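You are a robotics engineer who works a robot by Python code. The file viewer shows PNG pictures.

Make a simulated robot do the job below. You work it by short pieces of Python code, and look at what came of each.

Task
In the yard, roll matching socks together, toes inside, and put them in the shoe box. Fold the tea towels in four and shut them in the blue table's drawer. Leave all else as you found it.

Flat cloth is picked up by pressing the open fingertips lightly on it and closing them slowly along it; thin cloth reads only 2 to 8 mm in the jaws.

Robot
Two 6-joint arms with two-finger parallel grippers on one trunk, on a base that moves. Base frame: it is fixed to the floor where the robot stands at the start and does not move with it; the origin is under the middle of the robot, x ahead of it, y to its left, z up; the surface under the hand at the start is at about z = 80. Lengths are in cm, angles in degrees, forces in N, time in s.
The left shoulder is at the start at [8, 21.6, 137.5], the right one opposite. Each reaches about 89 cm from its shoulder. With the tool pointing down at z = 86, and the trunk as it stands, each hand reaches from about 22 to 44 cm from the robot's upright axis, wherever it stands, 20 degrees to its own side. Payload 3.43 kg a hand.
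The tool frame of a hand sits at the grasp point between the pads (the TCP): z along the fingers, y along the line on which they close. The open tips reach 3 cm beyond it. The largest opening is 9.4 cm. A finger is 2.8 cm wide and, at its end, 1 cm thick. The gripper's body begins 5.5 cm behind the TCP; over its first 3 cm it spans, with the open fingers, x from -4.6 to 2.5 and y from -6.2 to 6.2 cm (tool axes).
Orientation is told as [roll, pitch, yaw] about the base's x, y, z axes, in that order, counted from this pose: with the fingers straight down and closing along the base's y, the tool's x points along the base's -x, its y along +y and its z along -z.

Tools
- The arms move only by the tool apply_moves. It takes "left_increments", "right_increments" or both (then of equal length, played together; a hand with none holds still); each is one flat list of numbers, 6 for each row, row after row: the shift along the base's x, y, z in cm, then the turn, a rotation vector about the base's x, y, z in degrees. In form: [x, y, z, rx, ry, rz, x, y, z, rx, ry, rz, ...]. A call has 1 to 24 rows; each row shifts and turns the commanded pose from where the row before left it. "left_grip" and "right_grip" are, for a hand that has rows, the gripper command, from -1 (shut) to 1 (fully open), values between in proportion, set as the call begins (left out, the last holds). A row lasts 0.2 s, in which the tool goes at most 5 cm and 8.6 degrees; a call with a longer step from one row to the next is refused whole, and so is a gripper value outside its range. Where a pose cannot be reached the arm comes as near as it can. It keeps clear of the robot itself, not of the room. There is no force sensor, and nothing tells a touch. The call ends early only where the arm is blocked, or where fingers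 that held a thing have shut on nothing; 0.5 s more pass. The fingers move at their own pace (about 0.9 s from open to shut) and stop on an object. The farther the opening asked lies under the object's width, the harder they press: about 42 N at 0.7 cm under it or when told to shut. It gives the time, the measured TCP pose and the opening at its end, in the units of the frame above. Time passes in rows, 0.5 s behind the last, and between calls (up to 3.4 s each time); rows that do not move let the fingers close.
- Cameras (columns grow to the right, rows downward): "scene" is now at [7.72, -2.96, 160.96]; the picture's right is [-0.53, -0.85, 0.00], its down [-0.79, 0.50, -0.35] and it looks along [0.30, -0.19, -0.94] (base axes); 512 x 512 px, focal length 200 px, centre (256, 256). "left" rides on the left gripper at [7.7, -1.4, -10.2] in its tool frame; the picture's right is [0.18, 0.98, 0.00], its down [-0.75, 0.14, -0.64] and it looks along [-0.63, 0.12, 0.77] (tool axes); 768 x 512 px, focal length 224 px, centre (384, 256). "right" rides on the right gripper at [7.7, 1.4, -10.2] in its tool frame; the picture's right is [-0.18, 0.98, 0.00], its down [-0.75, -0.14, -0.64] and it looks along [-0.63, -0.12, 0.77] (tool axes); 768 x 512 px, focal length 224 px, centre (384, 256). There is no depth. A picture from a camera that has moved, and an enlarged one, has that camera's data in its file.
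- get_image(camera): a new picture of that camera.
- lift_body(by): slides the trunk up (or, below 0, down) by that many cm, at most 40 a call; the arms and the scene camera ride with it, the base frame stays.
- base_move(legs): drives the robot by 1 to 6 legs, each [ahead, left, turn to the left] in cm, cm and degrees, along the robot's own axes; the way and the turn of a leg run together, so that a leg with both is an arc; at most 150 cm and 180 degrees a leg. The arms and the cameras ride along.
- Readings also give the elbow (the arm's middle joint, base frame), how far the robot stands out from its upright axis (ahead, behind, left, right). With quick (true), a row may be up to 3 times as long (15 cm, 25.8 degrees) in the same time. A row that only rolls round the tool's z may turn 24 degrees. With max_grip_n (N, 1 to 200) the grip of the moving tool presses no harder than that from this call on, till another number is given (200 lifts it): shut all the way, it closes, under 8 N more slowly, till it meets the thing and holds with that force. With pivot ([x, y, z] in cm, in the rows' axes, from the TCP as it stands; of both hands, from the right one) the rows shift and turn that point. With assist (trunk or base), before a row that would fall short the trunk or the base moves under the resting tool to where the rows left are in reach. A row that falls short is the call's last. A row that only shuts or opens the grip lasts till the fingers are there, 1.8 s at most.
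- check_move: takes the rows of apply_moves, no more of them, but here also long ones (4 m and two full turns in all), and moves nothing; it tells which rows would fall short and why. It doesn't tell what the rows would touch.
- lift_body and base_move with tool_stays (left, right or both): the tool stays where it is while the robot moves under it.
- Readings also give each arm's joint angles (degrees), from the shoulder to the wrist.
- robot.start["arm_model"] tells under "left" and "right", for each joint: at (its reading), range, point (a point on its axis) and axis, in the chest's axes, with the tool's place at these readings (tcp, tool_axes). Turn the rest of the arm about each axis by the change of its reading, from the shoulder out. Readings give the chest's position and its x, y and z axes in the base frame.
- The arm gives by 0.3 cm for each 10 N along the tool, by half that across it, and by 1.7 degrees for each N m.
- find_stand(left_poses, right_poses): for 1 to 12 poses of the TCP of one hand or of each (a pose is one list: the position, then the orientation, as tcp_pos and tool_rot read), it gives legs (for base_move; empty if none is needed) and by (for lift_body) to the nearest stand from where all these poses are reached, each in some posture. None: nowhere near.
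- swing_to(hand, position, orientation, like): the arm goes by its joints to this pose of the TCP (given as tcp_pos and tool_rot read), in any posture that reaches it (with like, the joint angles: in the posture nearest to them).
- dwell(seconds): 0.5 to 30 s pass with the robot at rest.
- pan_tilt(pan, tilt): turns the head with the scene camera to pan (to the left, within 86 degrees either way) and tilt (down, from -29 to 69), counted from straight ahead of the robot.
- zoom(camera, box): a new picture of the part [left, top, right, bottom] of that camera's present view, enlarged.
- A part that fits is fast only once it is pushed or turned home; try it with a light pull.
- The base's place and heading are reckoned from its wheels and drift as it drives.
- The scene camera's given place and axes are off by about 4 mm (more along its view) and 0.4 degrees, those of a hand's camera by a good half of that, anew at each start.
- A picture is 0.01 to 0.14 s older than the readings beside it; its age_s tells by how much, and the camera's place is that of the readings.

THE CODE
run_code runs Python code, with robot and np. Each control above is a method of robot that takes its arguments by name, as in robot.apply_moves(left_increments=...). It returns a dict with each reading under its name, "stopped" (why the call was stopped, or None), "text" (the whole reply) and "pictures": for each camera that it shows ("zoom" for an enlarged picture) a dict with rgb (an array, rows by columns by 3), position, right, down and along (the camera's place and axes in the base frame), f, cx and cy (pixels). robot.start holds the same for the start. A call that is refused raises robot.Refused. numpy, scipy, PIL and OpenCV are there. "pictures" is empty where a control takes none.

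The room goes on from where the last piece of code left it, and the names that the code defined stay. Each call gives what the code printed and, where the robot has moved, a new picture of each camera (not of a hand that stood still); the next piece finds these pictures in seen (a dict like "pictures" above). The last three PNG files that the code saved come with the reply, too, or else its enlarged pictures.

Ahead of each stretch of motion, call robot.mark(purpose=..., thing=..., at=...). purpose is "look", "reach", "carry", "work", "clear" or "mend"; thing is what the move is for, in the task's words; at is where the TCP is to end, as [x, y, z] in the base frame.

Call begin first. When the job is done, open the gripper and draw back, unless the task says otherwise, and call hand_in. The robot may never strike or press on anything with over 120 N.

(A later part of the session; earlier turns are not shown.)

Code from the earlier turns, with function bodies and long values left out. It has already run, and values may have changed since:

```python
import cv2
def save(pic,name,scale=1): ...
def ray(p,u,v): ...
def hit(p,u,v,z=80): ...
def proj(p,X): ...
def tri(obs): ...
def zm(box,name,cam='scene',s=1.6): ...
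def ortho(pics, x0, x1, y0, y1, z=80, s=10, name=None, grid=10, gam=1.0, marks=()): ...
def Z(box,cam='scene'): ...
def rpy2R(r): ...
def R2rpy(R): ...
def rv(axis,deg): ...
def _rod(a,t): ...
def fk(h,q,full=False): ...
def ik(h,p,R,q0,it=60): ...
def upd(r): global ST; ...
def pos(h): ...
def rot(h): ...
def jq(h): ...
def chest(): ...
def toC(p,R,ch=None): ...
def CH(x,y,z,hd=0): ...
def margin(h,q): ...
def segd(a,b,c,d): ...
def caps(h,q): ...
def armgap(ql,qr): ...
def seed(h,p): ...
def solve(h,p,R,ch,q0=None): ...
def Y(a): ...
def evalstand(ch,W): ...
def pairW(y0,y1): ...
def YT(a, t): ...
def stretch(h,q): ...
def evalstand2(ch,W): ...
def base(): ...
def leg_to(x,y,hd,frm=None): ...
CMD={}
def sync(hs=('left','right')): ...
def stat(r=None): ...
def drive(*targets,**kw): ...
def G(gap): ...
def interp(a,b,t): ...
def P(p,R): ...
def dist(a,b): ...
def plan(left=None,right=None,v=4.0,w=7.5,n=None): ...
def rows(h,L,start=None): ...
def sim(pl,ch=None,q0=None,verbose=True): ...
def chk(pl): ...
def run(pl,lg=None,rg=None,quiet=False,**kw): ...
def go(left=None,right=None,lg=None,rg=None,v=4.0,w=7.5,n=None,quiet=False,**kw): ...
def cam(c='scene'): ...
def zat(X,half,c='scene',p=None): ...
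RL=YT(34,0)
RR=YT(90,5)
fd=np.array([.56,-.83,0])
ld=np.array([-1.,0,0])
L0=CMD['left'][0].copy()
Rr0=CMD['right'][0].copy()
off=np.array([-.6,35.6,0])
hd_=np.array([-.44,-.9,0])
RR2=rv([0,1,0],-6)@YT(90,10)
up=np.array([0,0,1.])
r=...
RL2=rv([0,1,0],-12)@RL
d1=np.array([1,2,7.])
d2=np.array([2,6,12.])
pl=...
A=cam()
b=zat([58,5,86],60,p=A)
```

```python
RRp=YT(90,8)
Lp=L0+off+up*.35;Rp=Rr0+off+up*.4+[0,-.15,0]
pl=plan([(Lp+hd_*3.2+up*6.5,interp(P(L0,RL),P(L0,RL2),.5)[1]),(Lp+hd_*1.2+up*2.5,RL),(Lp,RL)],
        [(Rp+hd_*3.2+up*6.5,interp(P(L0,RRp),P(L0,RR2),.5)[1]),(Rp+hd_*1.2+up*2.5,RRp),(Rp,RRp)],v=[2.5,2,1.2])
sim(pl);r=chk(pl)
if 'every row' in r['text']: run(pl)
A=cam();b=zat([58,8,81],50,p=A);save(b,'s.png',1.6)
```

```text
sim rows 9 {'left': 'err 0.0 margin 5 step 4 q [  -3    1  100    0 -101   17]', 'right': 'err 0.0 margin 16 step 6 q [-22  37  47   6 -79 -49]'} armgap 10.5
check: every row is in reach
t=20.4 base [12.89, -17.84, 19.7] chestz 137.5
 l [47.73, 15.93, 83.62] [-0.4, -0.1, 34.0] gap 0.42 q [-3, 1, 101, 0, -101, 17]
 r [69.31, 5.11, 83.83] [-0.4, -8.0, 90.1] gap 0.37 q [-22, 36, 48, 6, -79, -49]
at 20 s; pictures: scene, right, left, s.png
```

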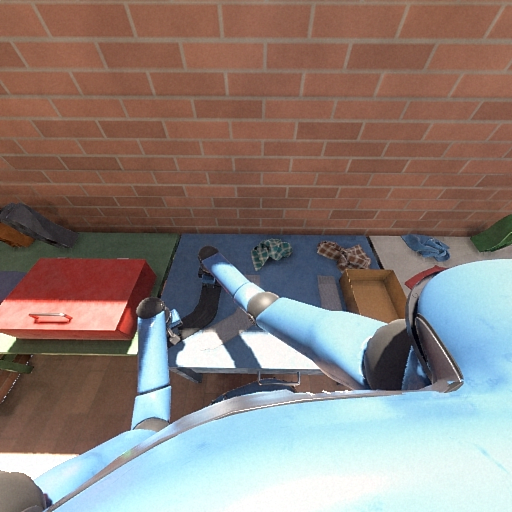

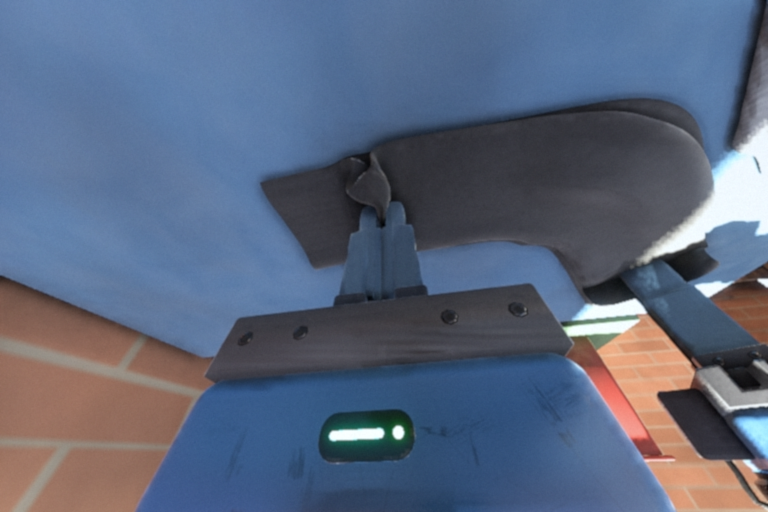

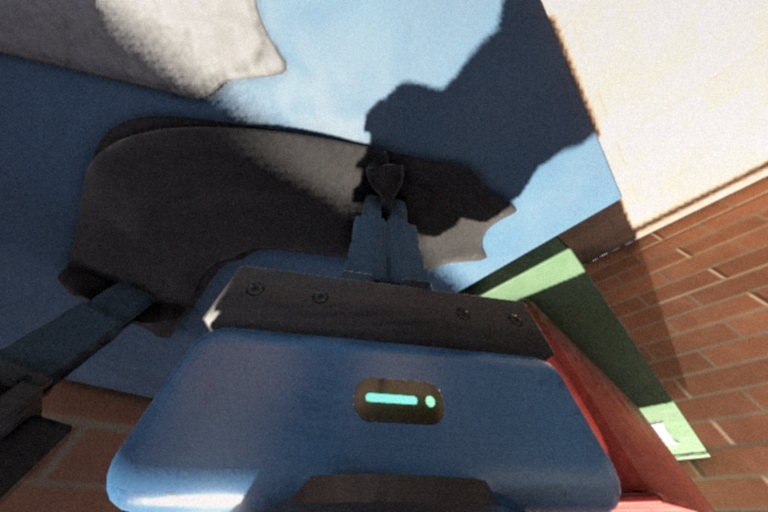

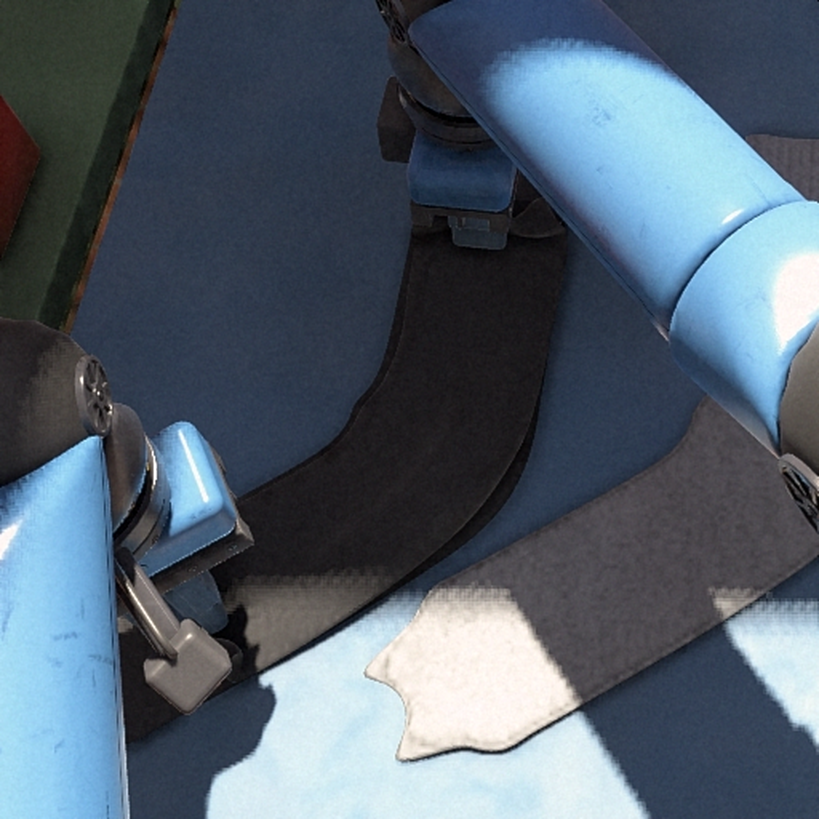

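```python
robot.mark(purpose='clear',thing='dark sock',at=list(Rp+[2.7,0,5]))
for g in (2.2,4.2,6):
    go([(CMD['left'][0]-fd*.9+up*.02,RL)],[(CMD['right'][0]-ld*.9+up*.04,RRp)],lg=g,rg=g,n=[1],quiet=True)
go([(CMD['left'][0]+[0,-1,5],RL)],[(CMD['right'][0]+[0,-1,5],RRp)],v=2.5)
A=cam();b=zat([58,8,81],50,p=A);save(b,'s.png',1.6)
```

```text
t=24.6 base [12.89, -17.84, 19.7] chestz 137.5
 l [46.27, 17.14, 88.68] [0.0, -0.2, 33.9] gap 6.01 q [0, 1, 110, 0, -111, 14]
 r [72.05, 4.12, 88.88] [0.0, -8.1, 90.0] gap 5.98 q [-20, 38, 54, 6, -87, -51]
at 25 s; pictures: scene, right, left, s.png
```

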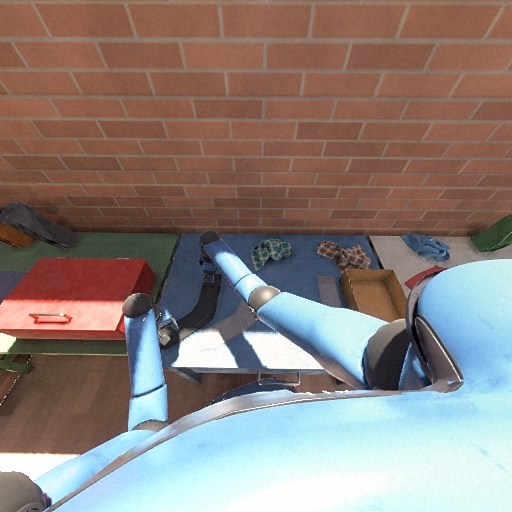

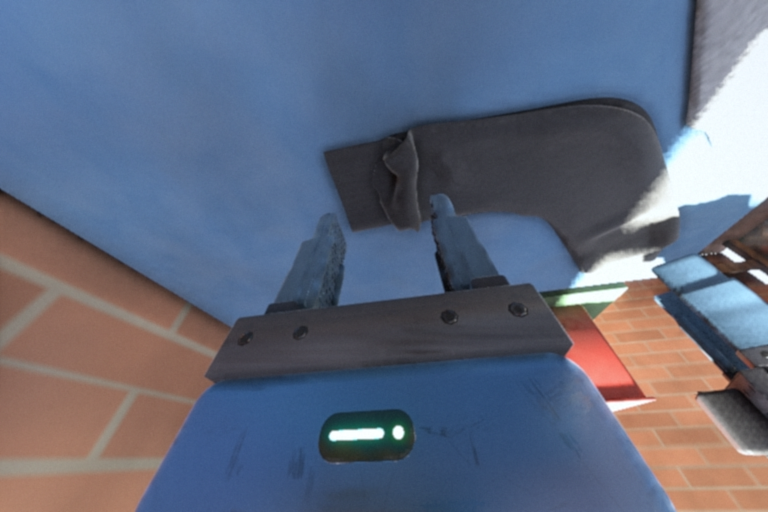

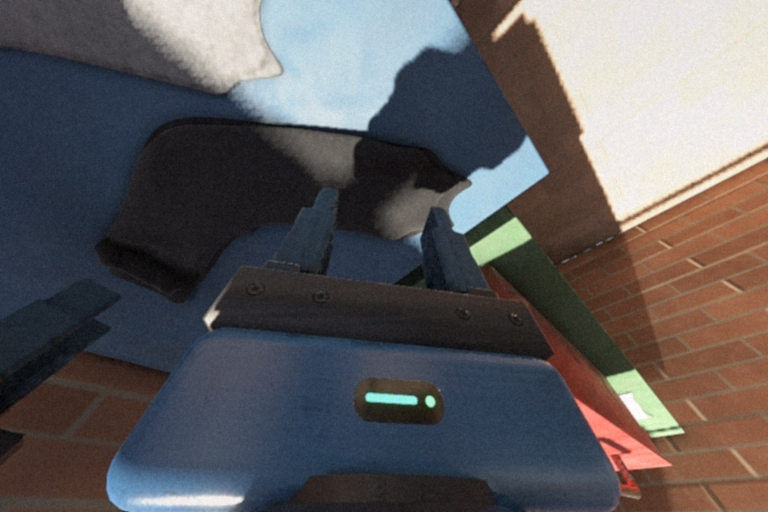

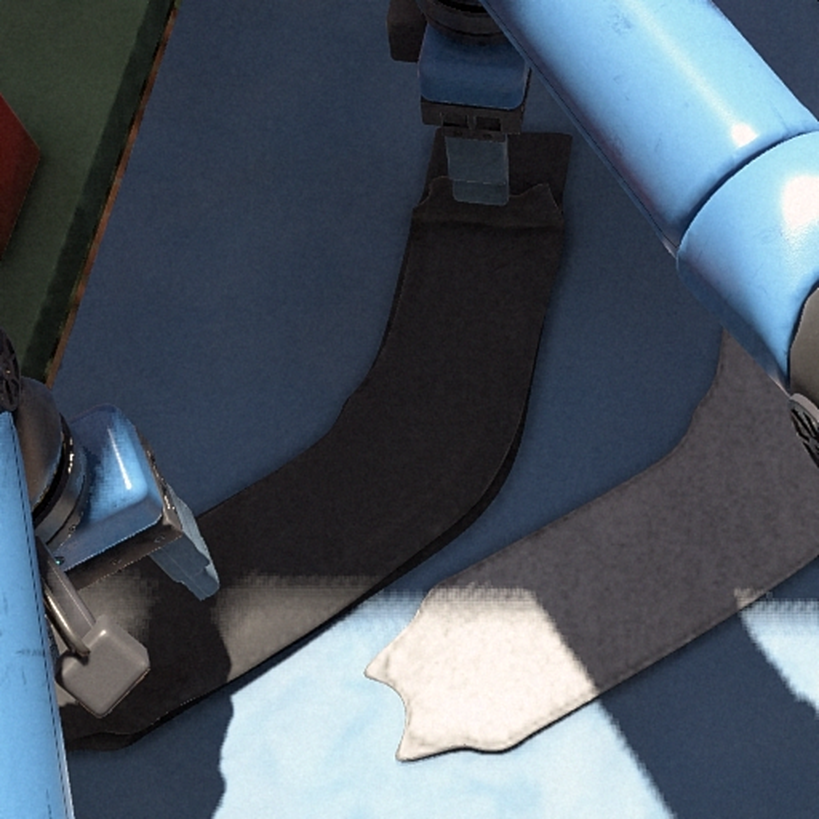

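```python
def gam(p,g=.6): return (255*(np.asarray(p['rgb'] if isinstance(p,dict) else p)/255.)**g).astype(np.uint8)
a=zat([71,5,81],70,'right');b=zat([71,5,81],45,'left');c=zat([46,18,81],80,'left')
save(np.vstack([np.hstack([gam(a),gam(b,.5)]),np.hstack([gam(c,.5),gam(zat([46,18,81],45,'right'),.6)])]),'h.png')
```

```text
at 25 s; pictures: h.png
```

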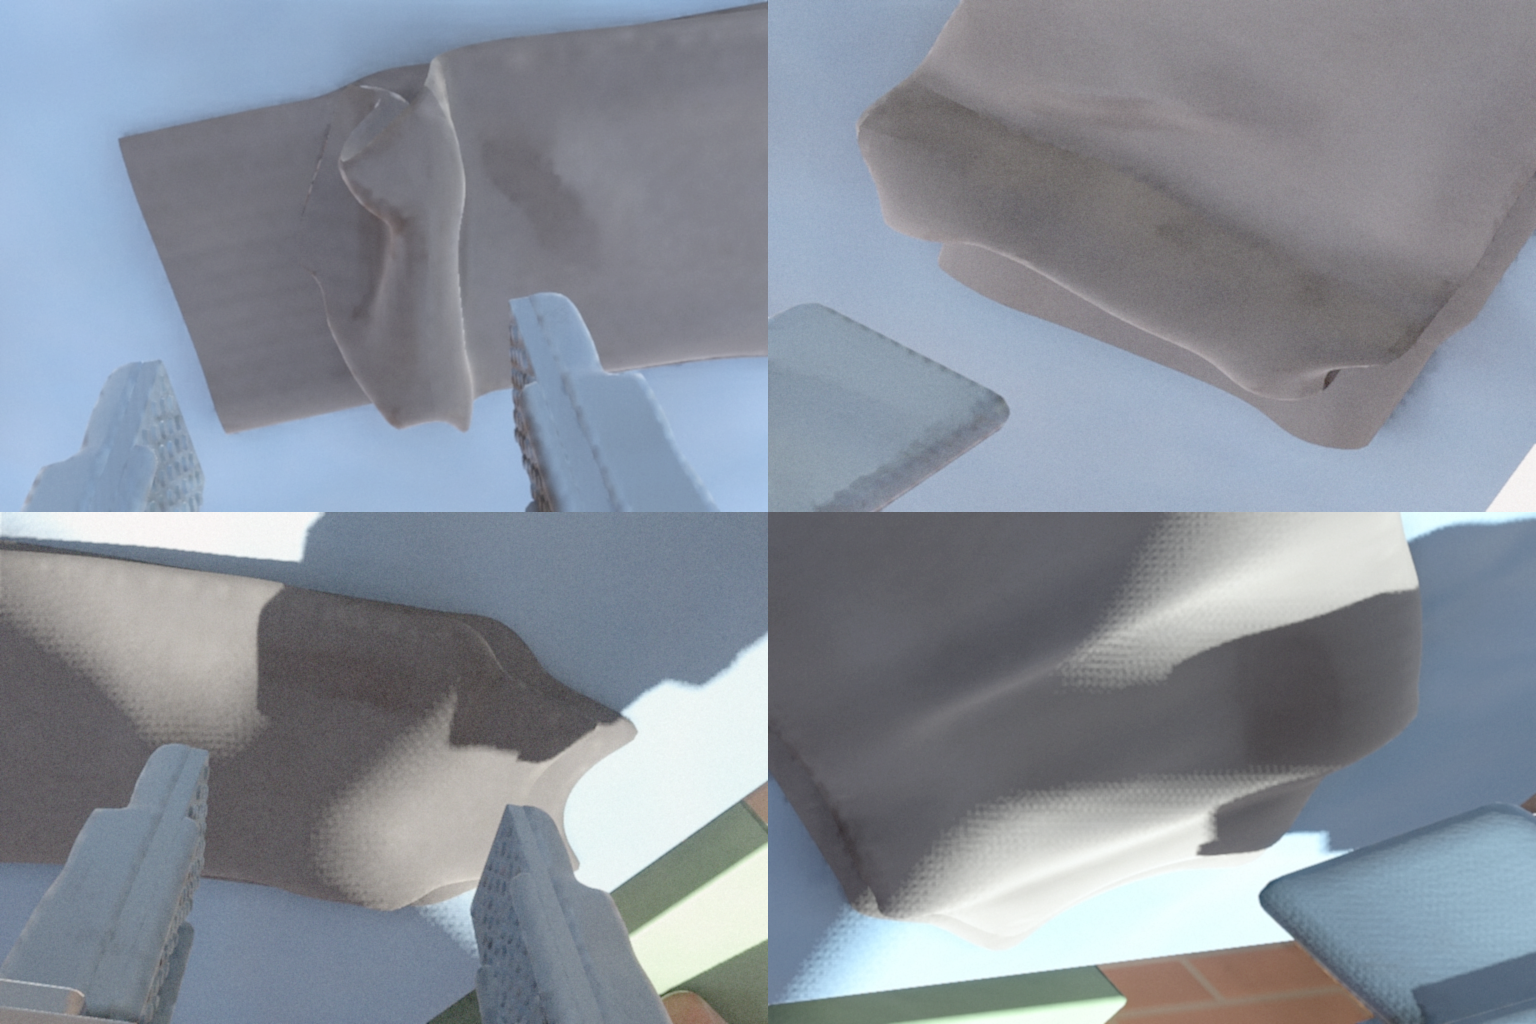

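```python
def TIP(tip,R): return (np.array(tip,float)-3*R[:,2],R)   # pose from the point between the finger ends
# roll frame: d = rolling direction; pitch a>0: top of the tool leans ahead along d
def RP(yaw,a,t=0):
    d=np.array([np.sin(np.radians(yaw)),-np.cos(np.radians(yaw)),0]);ax=np.cross([0,0,1],d)
    return rv(ax,a)@YT(yaw,t)
o=ortho([seen['left']],36,60,5,30,z=80.5,s=30,gam=.6,grid=2,name='o1.png')
Rs=rv([0,1,0],-15)@YT(90,6)
toe=np.array([43.1,22.4,0])
Rl=RP(34,-4)
c=toe+fd*2.6
pl=plan([TIP(c+[0,0,83.5],Rl),TIP(c+[0,0,82],Rl),TIP(c+[0,0,80.2],Rl),TIP(c+[0,0,80.2],Rl)],
        [TIP([66,5,82.5],Rs),TIP([67,5,81.1],Rs),TIP([77.5,5.3,81.05],Rs),TIP([77,3,86],Rs)],v=[3,1.5,1.5,3])
sim(pl);r=chk(pl)
```

```text
sim rows 15 {'left': 'err 0.0 margin 6 step 3 q [   8   -2  103    4 -101    7]', 'right': 'err 0.0 margin 29 step 14 q [-20  36  58  -5 -78 -51]'} armgap 12.1
check: every row is in reach
at 25 s; pictures: scene, o1.png
```

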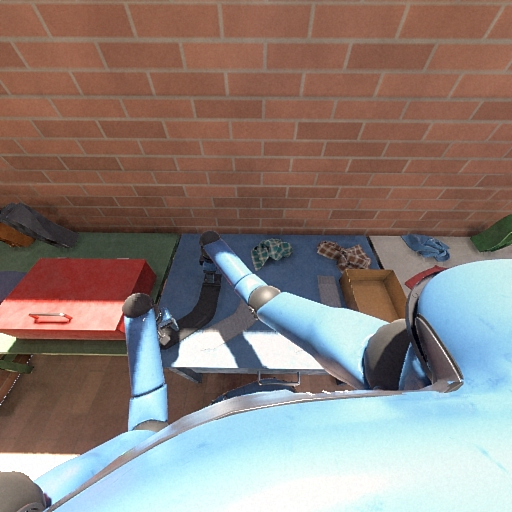

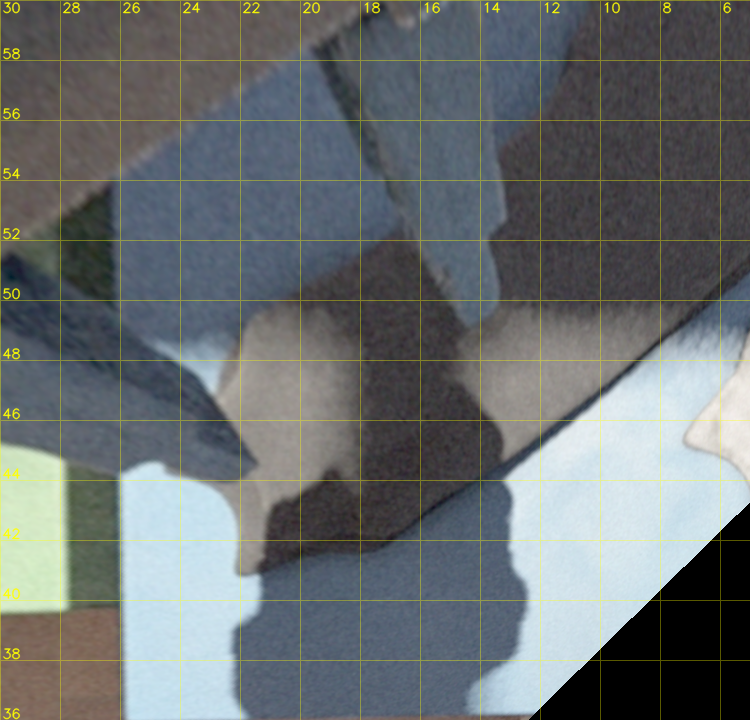

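```python
c=np.array([44.8,20.0,0])
robot.mark(purpose='work',thing='dark socks',at=[77.5,5.3,84])
pl=plan([TIP(c+[0,0,83.5],Rl),TIP(c+[0,0,80.25],Rl),TIP(c+[0,0,80.25],Rl),TIP(c+[0,0,80.25],Rl)],
        [TIP([66,5,82.8],Rs),TIP([66.8,5,81.1],Rs),TIP([77.3,5.3,81.05],Rs),TIP([76,1,87],Rs)],v=[3,1.2,1.5,3],n=[4,0,0,0])
run(pl,lg=6,rg=0)
a=zat([73,5,81],80,'right');c_=zat([45,20,81],110,'left')
save(np.hstack([gam(a),gam(c_,.5)]),'h.png')
```

```text
t=28.8 base [12.89, -17.84, 19.7] chestz 137.5
 l [44.55, 20.35, 83.43] [-3.8, -0.1, 33.9] gap 5.98 q [8, -2, 103, 4, -101, 7]
 r [74.98, 0.78, 89.97] [-15.2, -5.9, 91.5] gap 0.0 q [-19, 31, 68, -5, -83, -52]
at 29 s; pictures: scene, right, left, h.png
```

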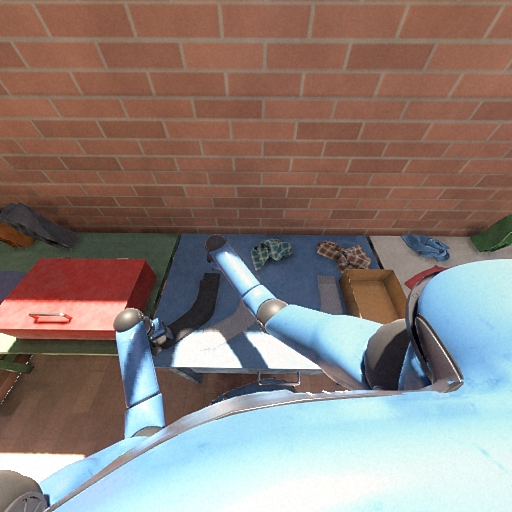

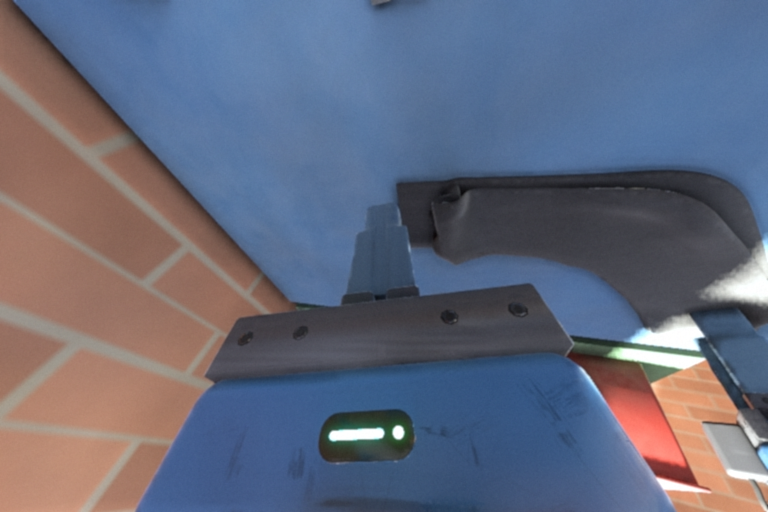

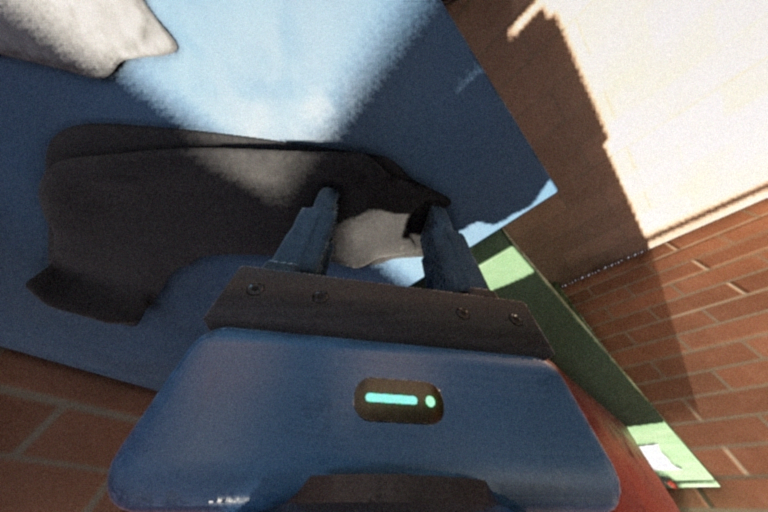

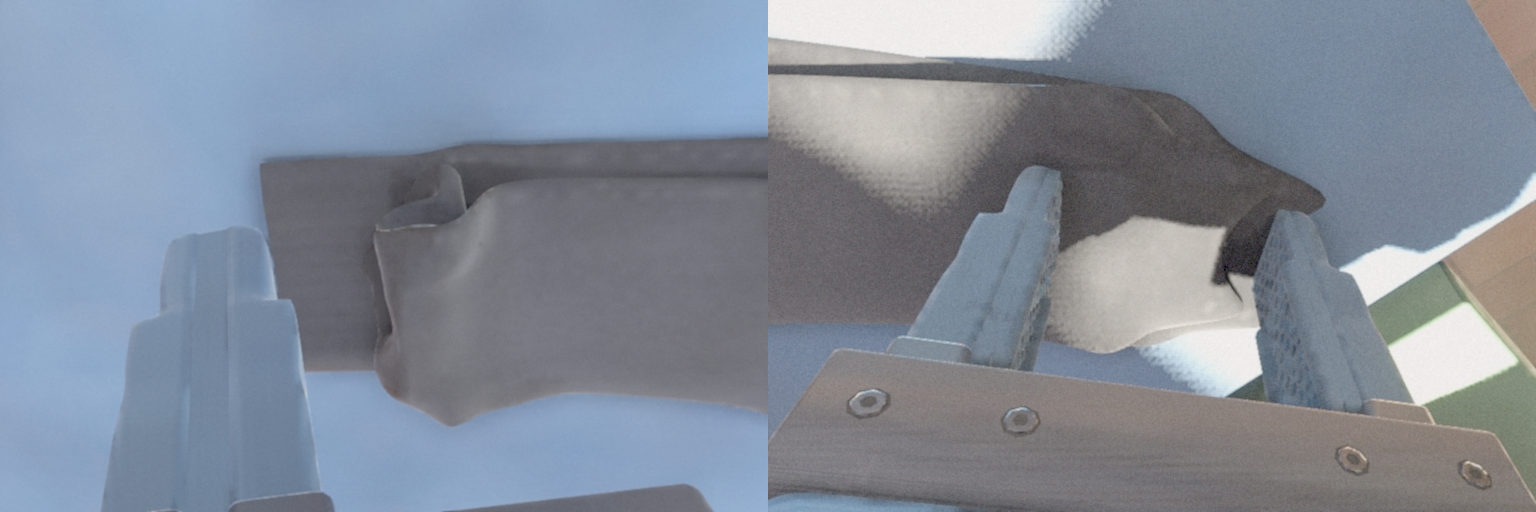

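```python
robot.mark(purpose='work',thing='dark socks',at=[46,18,83.3])
for g,a_,k in ((4,-6,1),(2,-10,2),(0,-15,2.7)):
    go([TIP(c+fd*k*.95+[0,0,80.27],RP(34,a_))],lg=g,n=[2],quiet=g>0)
A=cam();ortho([zat([58,8,81],55,p=A)],36,82,-20,30,z=80.5,s=18,gam=.5,grid=5,name='o1.png')
a=zat([46,18,81],40,'right');c_=zat([46,18,81],110,'left')
save(np.hstack([gam(a),gam(c_,.5)]),'h.png')
```

```text
t=31.9 base [12.89, -17.83, 19.7] chestz 137.5
 l [45.63, 18.79, 83.43] [-14.8, -0.2, 33.9] gap 0.59 q [11, -2, 102, 15, -99, 5]
 r [74.97, 0.82, 89.98] [-15.2, -5.8, 91.5] gap 0.0 q [-19, 31, 68, -5, -83, -52]
at 32 s; pictures: scene, left, o1.png, h.png
```

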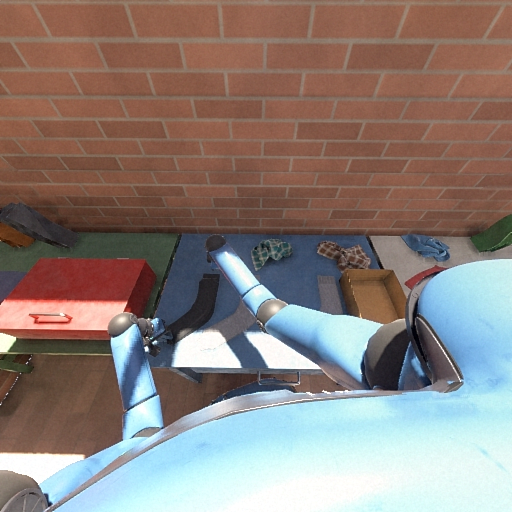

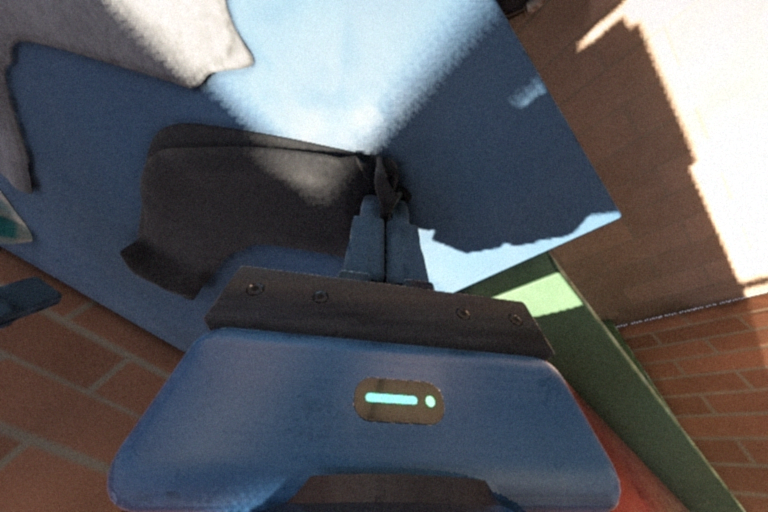

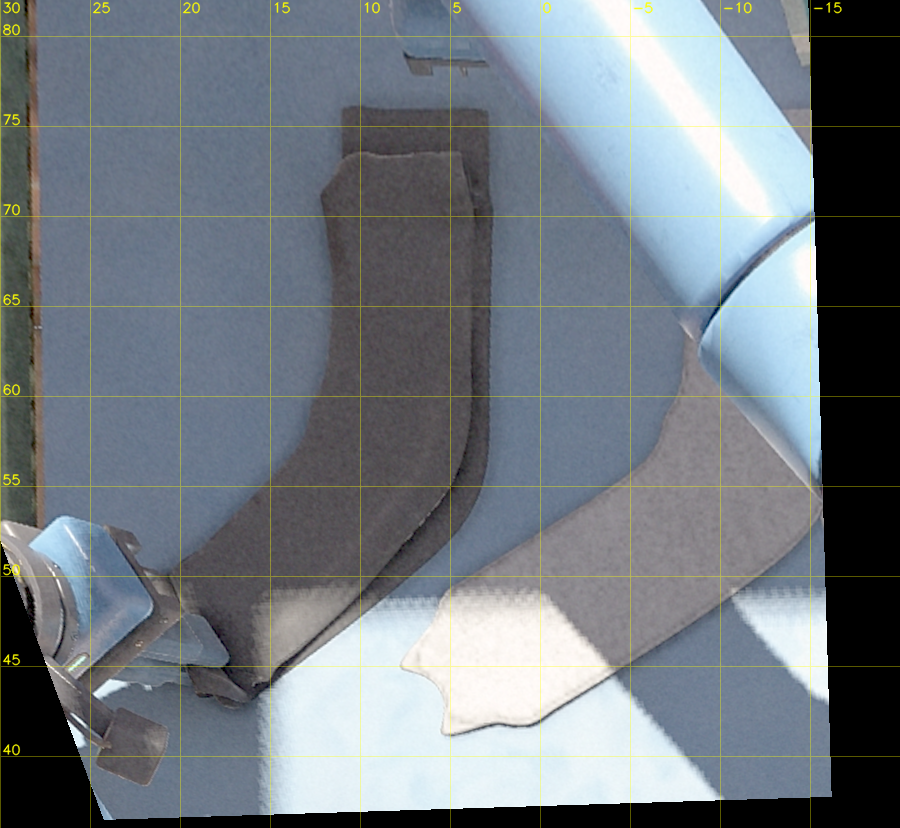

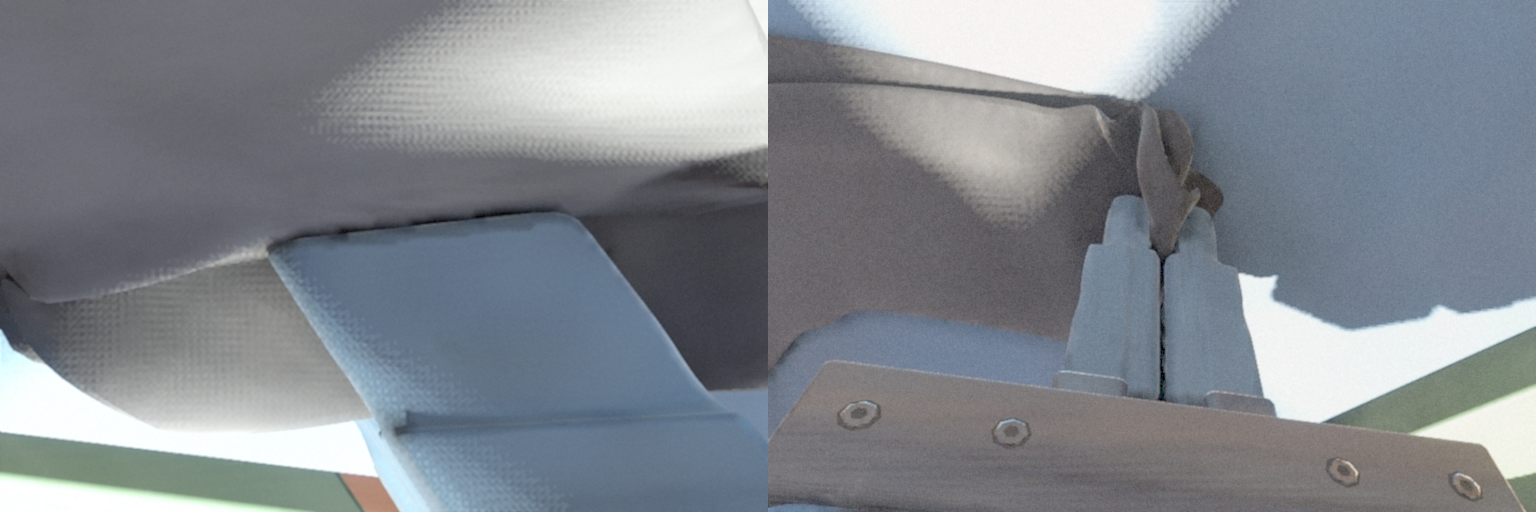

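```python
def dvec(yaw): return np.array([np.sin(np.radians(yaw)),-np.cos(np.radians(yaw)),0])
t0_=c+fd*2.7*.95   # xy of finger ends now
def S(s,z,a,yaw=34,o=None): 
    o=t0_ if o is None else o
    return TIP(np.array([o[0],o[1],0])+dvec(yaw)*s+[0,0,z],RP(yaw,a))
park=P([64,-36,92],YT(70,10))
Lw=[S(0,82,0),S(1.2,83.2,25),S(3,83.2,48),S(4,82.7,58)]
Rw=[interp(CMD['right'],park,t) for t in(.2,.5,.8,1)]
robot.mark(purpose='work',thing='dark socks',at=list(Lw[-1][0]))
pl=plan(Lw,Rw,v=4)
sim(pl);r=chk(pl)
if 'every row' in r['text']: run(pl)
c_=zat(pos('left')+rot('left')[:,2]*3,110,'left');a=zat([48,15,82],30)
save(np.hstack([gam(a,.5),gam(c_,.5)]),'h.png')
```

```text
sim rows 12 {'left': 'err 1.2 margin 0 step 9 q [ -29   22   57  -44 -115   36]', 'right': 'err 0.0 margin 2 step 8 q [  27    2  114   11 -113  -72]'} armgap 20.7
check: left hand would fall short: row 9, 10, 12 (row 9: joint 5 at its end (1 is at the shoulder); short by 0.4 cm and 3.0 degrees; the last pose is in reach with the trunk moved by 5.0 cm; with assist the robot looks for a place from which the rows are in reach)
at 32 s; pictures: scene, h.png
```

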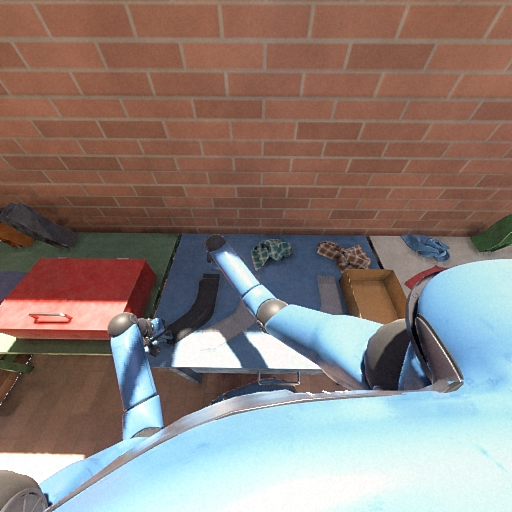

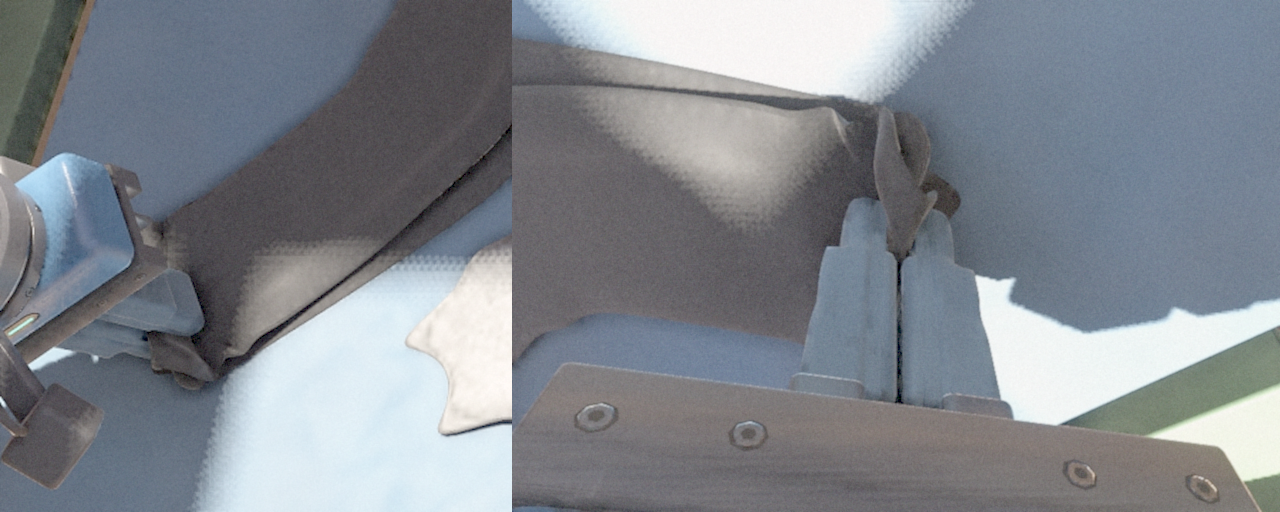

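```python
def marg(h,poses,ch):
    w=1e9;el=1e9;q=None
    for p,R in poses:
        q,e=solve(h,p,R,ch,q)
        if e>.1: return None
        w=min(w,margin(h,q)[[0,1,3,4,5]].min());el=min(el,q[2])
    return round(float(w)),round(float(el))
def rollposes(xy,yaw,amin=-45,amax=60): return [TIP([xy[0],xy[1],82],RP(yaw,a)) for a in(0,amin,0,30,amax)]
cases={'toe':((47,17),34),'mid':((52,10),38),'heel':((55,7),60),'leg50':((50,7),90),'leg57':((57,7),90),'leg57_70':((57,7),70)}
for cz in(137.5,143,148):
  for b in((13,-18,20),(13,-27,20),(13,-36,20),(13,-36,35)):
    print(cz,b,'L',[marg('left',rollposes(*v),CH(b[0],b[1],cz,b[2])) for v in cases.values()],'R',[marg('right',rollposes(*v),CH(b[0],b[1],cz,b[2])) for v in list(cases.values())[2:]])
```

```text
137.5 (13, -18, 20) L [None, (2, 13), None, None, None, None] R [None, None, None, None]
137.5 (13, -27, 20) L [(8, 58), (6, 31), None, None, None, None] R [None, None, None, None]
137.5 (13, -36, 20) L [(12, 52), (13, 27), None, None, None, None] R [None, None, None, None]
137.5 (13, -36, 35) L [None, None, None, None, None, None] R [None, None, None, None]
143 (13, -18, 20) L [(10, 35), None, None, None, None, None] R [None, None, None, None]
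143 (13, -27, 20) L [(18, 36), None, None, None, None, None] R [None, None, None, None]
143 (13, -36, 20) L [(24, 22), None, None, None, None, None] R [None, None, None, None]
143 (13, -36, 35) L [None, None, None, None, None, None] R [None, None, None, None]
148 (13, -18, 20) L [None, None, None, None, None, None] R [None, None, None, None]
148 (13, -27, 20) L [None, None, None, None, None, None] R [None, None, None, None]
148 (13, -36, 20) L [None, None, None, None, None, None] R [None, None, None, None]
148 (13, -36, 35) L [None, None, None, None, None, None] R [None, None, None, None]
at 32 s; pictures: none, as the robot has not moved
```

```python
robot.mark(purpose='work',thing='dark socks',at=list(Lw[-1][0]))
keep=CMD['left']
drive((13,-32,20),tool_stays='left')
print(dist(keep,CMD['left']))
park=P([66,-44,93],YT(70,12))
Rw=[interp(CMD['right'],park,t) for t in(.2,.5,.8,1)]
pl=plan(Lw,Rw,v=4)
sim(pl);r=chk(pl)
if 'every row' in r['text']: run(pl)
def hl(h='left',half=110,X=None,g=.5,sh=30):
    X=pos(h)+rot(h)[:,2]*3 if X is None else X
    c_=zat(X,half,h);a=zat(X,sh)
    save(np.hstack([gam(a,g),gam(c_,g)]),'h.png');return a,c_
hl();
```

```text
t=35.2 base [13.22, -31.5, 20.2] chestz 137.5
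 l [45.63, 18.78, 83.42] [-14.8, -0.2, 34.0] gap 0.55 q [27, 12, 85, 15, -100, -11]
 r [75.03, -12.93, 89.98] [-15.1, -5.9, 91.8] gap 0.0 q [-19, 31, 68, -5, -83, -52]
(np.float64(0.40450443952681137), np.float64(0.2828426406755697))
sim rows 12 {'left': 'err 0.0 margin 10 step 7 q [ -12   21   57  -52 -105   24]', 'right': 'err 0.0 margin 3 step 8 q [  18    5  113   12 -112  -63]'} armgap 30.3
check: every row is in reach
t=38.1 base [13.22, -31.48, 20.2] chestz 137.5
 l [49.83, 12.58, 84.29] [57.9, -0.1, 34.1] gap 0.51 q [-12, 21, 58, -52, -105, 24]
 r [65.93, -43.89, 93.06] [0.0, -12.0, 69.8] gap 0.0 q [18, 5, 113, 12, -112, -63]
at 40 s; pictures: scene, right, left, h.png
```

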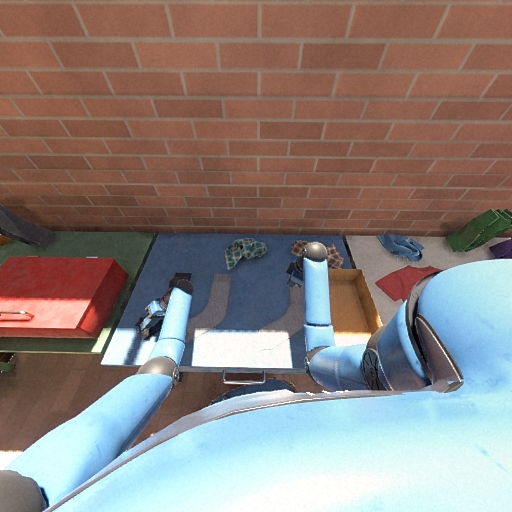

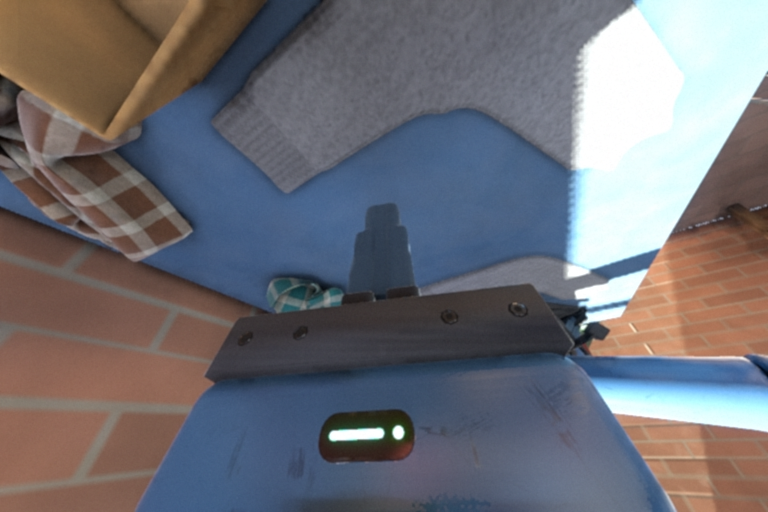

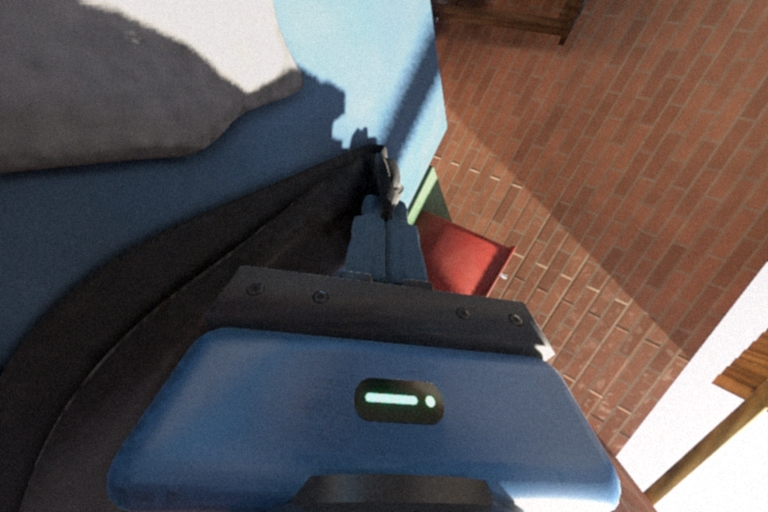

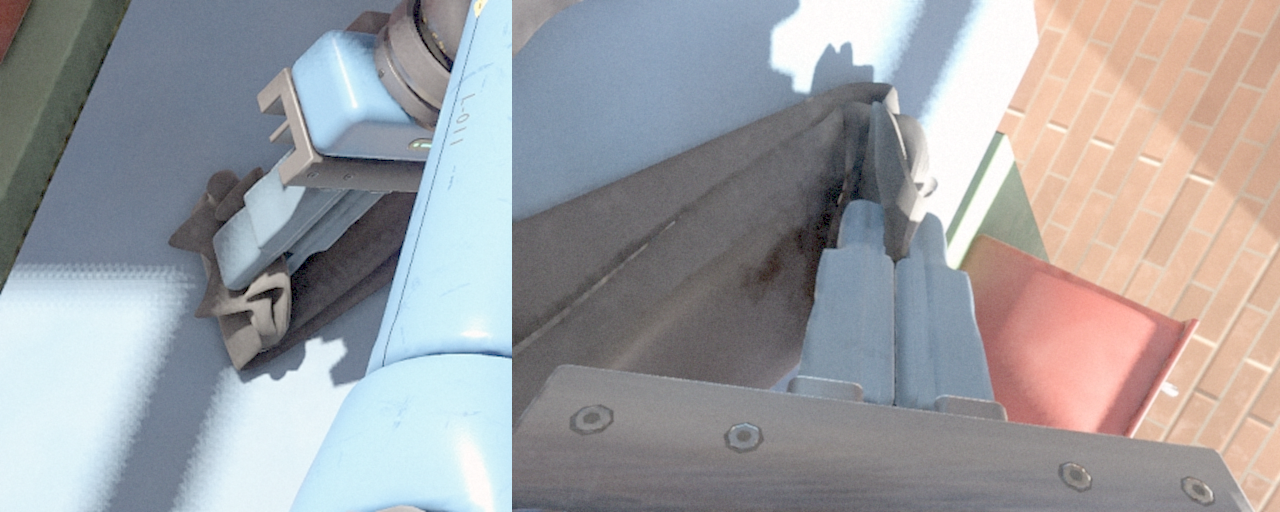

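```python
Rr_=RP(34,58);nrm=-Rr_[:,1]*np.sign(-Rr_[2,1])   # closing axis, upward
p0=CMD['left'][0]
go([(p0+fd*1.0+nrm*.7,Rr_)],lg=2.4,n=[2],quiet=True)
go([S(8.3,84.2,56),S(8,87,35),S(4.5,87,5)],v=2.5)
hl(X=np.array([48.5,14.5,81.5]),half=90);
```

```text
t=47.7 base [13.22, -31.48, 20.2] chestz 137.5
 l [48.88, 14.09, 89.97] [5.0, -0.1, 34.0] gap 2.42 q [10, 12, 98, -5, -110, 2]
 r [65.93, -43.87, 93.03] [0.0, -12.0, 69.9] gap 0.0 q [18, 5, 113, 12, -112, -63]
at 48 s; pictures: scene, left, h.png
```

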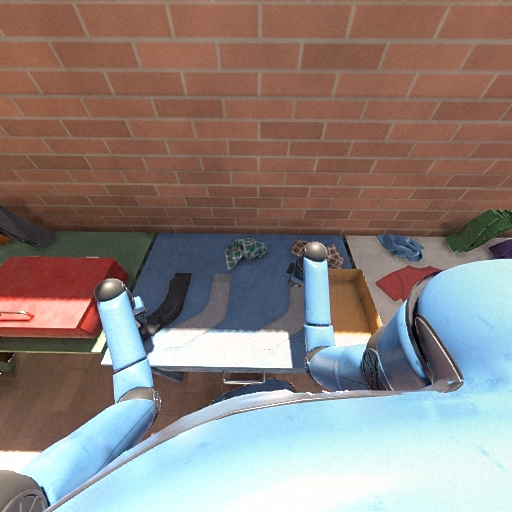

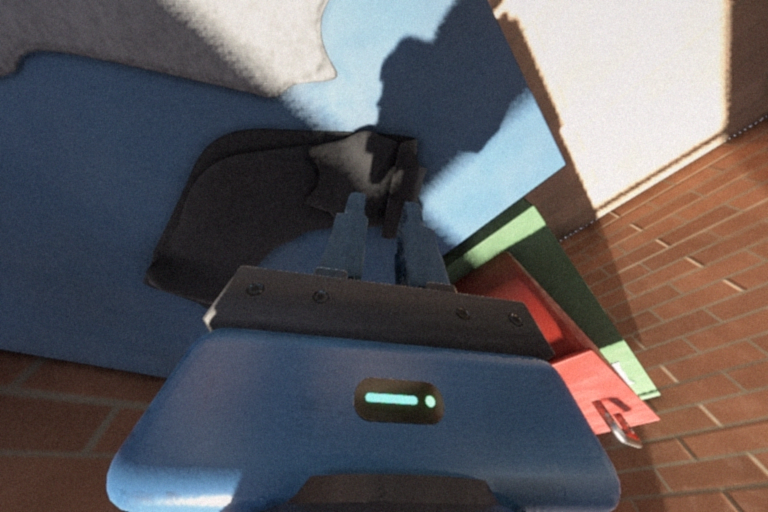

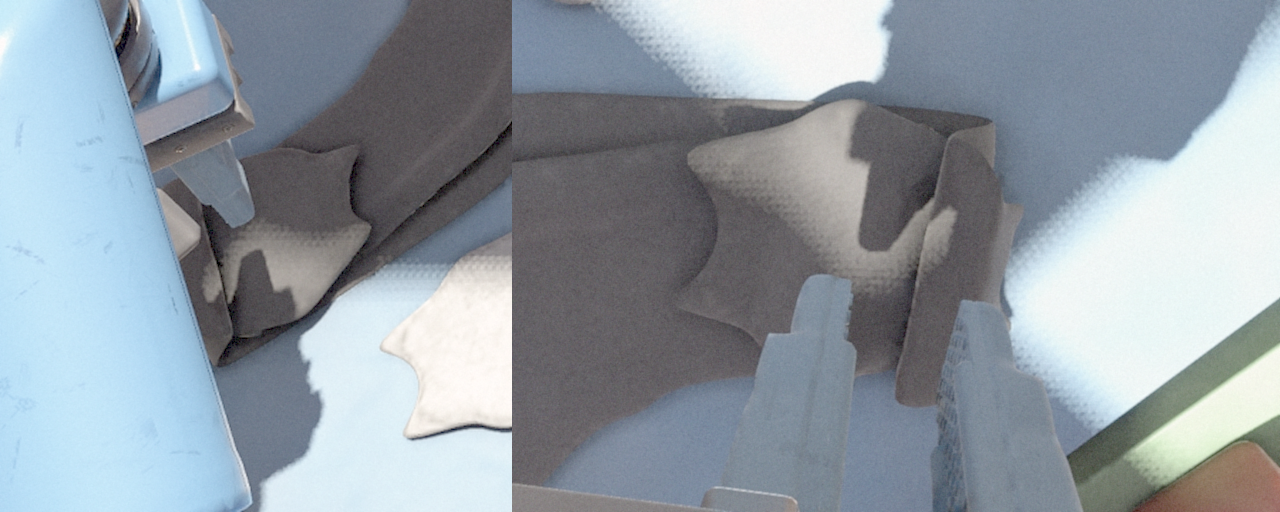

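```python
def sframe(p,o,yaw,z=81,srange=(-6,16),half=8,s=45,g=.5,name=None):
    """plan view in roll axes: right = ahead (s), up = far side (t)"""
    d=dvec(yaw);t=np.cross([0,0,1],d)
    Sx=np.arange(srange[0],srange[1],1/s);Tx=np.arange(half,-half,-1/s)
    SS,TT=np.meshgrid(Sx,Tx);X=np.array([o[0],o[1],z])+SS[...,None]*d+TT[...,None]*t
    dd=X-p['position'];w=dd@p['along'];u=p['cx']+p['f']*(dd@p['right'])/w;v=p['cy']+p['f']*(dd@p['down'])/w
    im=cv2.remap(gam(p,g),(u-.5).astype(np.float32),(v-.5).astype(np.float32),cv2.INTER_CUBIC);ov=im.copy()
    for k in range(int(srange[0]),int(srange[1])+1,2):
        x=int((k-srange[0])*s);cv2.line(ov,(x,0),(x,im.shape[0]),(255,255,0),1)
    for k in range(-half,half+1,2):
        y=int((half-k)*s);cv2.line(ov,(0,y),(im.shape[1],y),(255,255,0),1)
    im=cv2.addWeighted(ov,.3,im,.7,0)
    for k in range(int(srange[0]),int(srange[1])+1,2): cv2.putText(im,str(k),(int((k-srange[0])*s)+2,12),0,.45,(255,255,0),1,cv2.LINE_AA)
    for k in range(-half,half+1,2): cv2.putText(im,str(k),(2,int((half-k)*s)-2),0,.45,(255,255,0),1,cv2.LINE_AA)
    if name: save(im,name)
    return im
def sco(X,o,yaw):
    d=dvec(yaw);t=np.cross([0,0,1],d);v=np.array(X)-[o[0],o[1],0];return np.array([v@d,v@t,X[2]]).round(1)
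X=np.array([48.5,14.5,81.5])
pL=zat(X,90,'left');pS=zat(X,25)
save(np.vstack([sframe(pL,t0_,34,80.5,s=36),sframe(pS,t0_,34,80.5,s=36)]),'o1.png')
q_=zat([47.3,16.6,82],42,'left');save(gam(q_,.45),'h.png',1.4)
print(sco(pL['position'],t0_,34),sco(pS['position'],t0_,34))
```

```text
[ 6.9 -7.6 99.9] [ 27.1 -45.8 163. ]
at 48 s; pictures: o1.png, h.png
```

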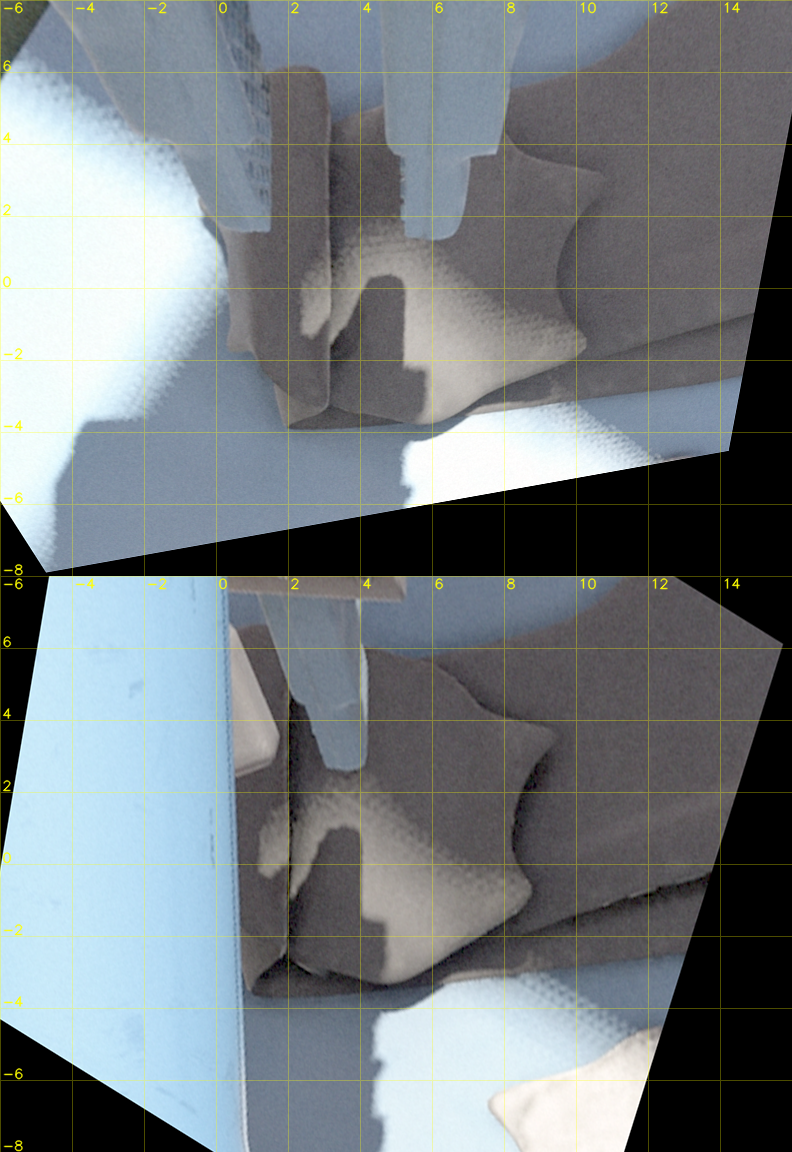

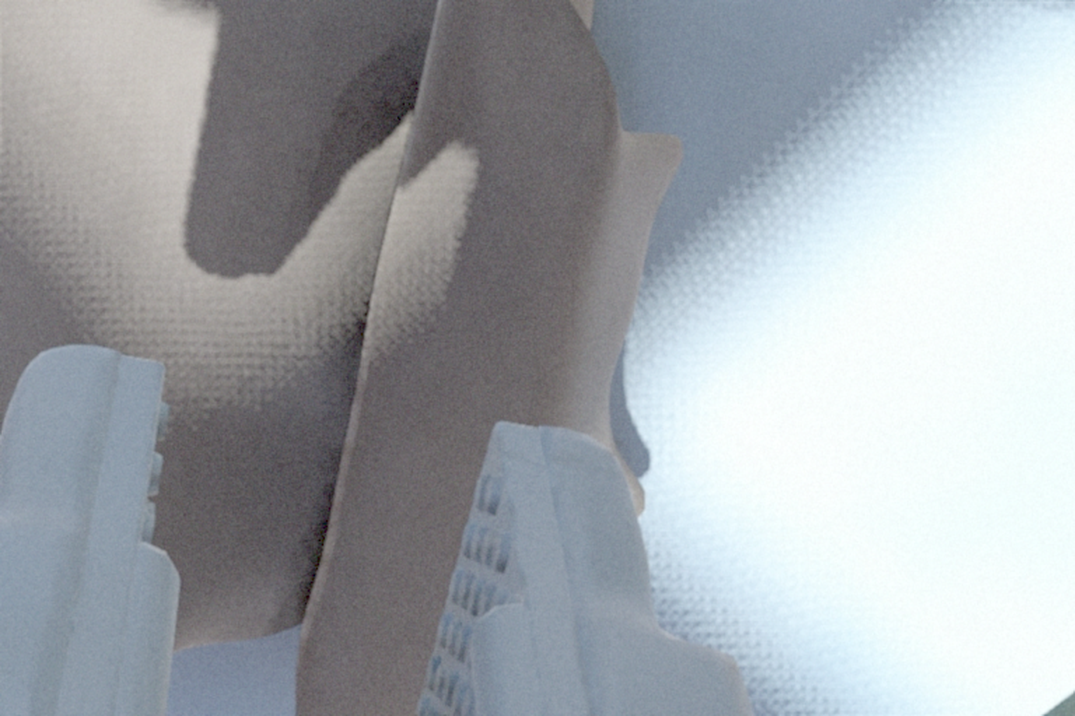

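```python
o1=t0_+np.cross([0,0,1],fd)*0.3
robot.mark(purpose='work',thing='dark socks',at=list(S(2.4,80.65,-15,o=o1)[0]))
go([S(1.7,84.2,-15,o=o1),S(2.2,80.95,-15,o=o1)],lg=4.6,v=[2.5,1.3],quiet=True)
p1=zat(pos('left')+rot('left')[:,2]*3,100,'left')
go([S(2.7,80.65,-15,o=o1)],lg=0,n=[4],max_grip_n=7)
p2=zat(pos('left')+rot('left')[:,2]*3,100,'left')
save(np.hstack([gam(p1,.45),gam(p2,.45)]),'h.png')
```

```text
t=50.8 base [13.22, -31.48, 20.2] chestz 137.5
 l [47.51, 16.6, 83.6] [-14.7, 0.1, 33.9] gap 3.17 q [23, 12, 85, 15, -100, -7]
 r [65.91, -43.92, 93.02] [0.0, -12.0, 69.9] gap 0.0 q [18, 5, 113, 12, -112, -63]
at 52 s; pictures: scene, left, h.png
```

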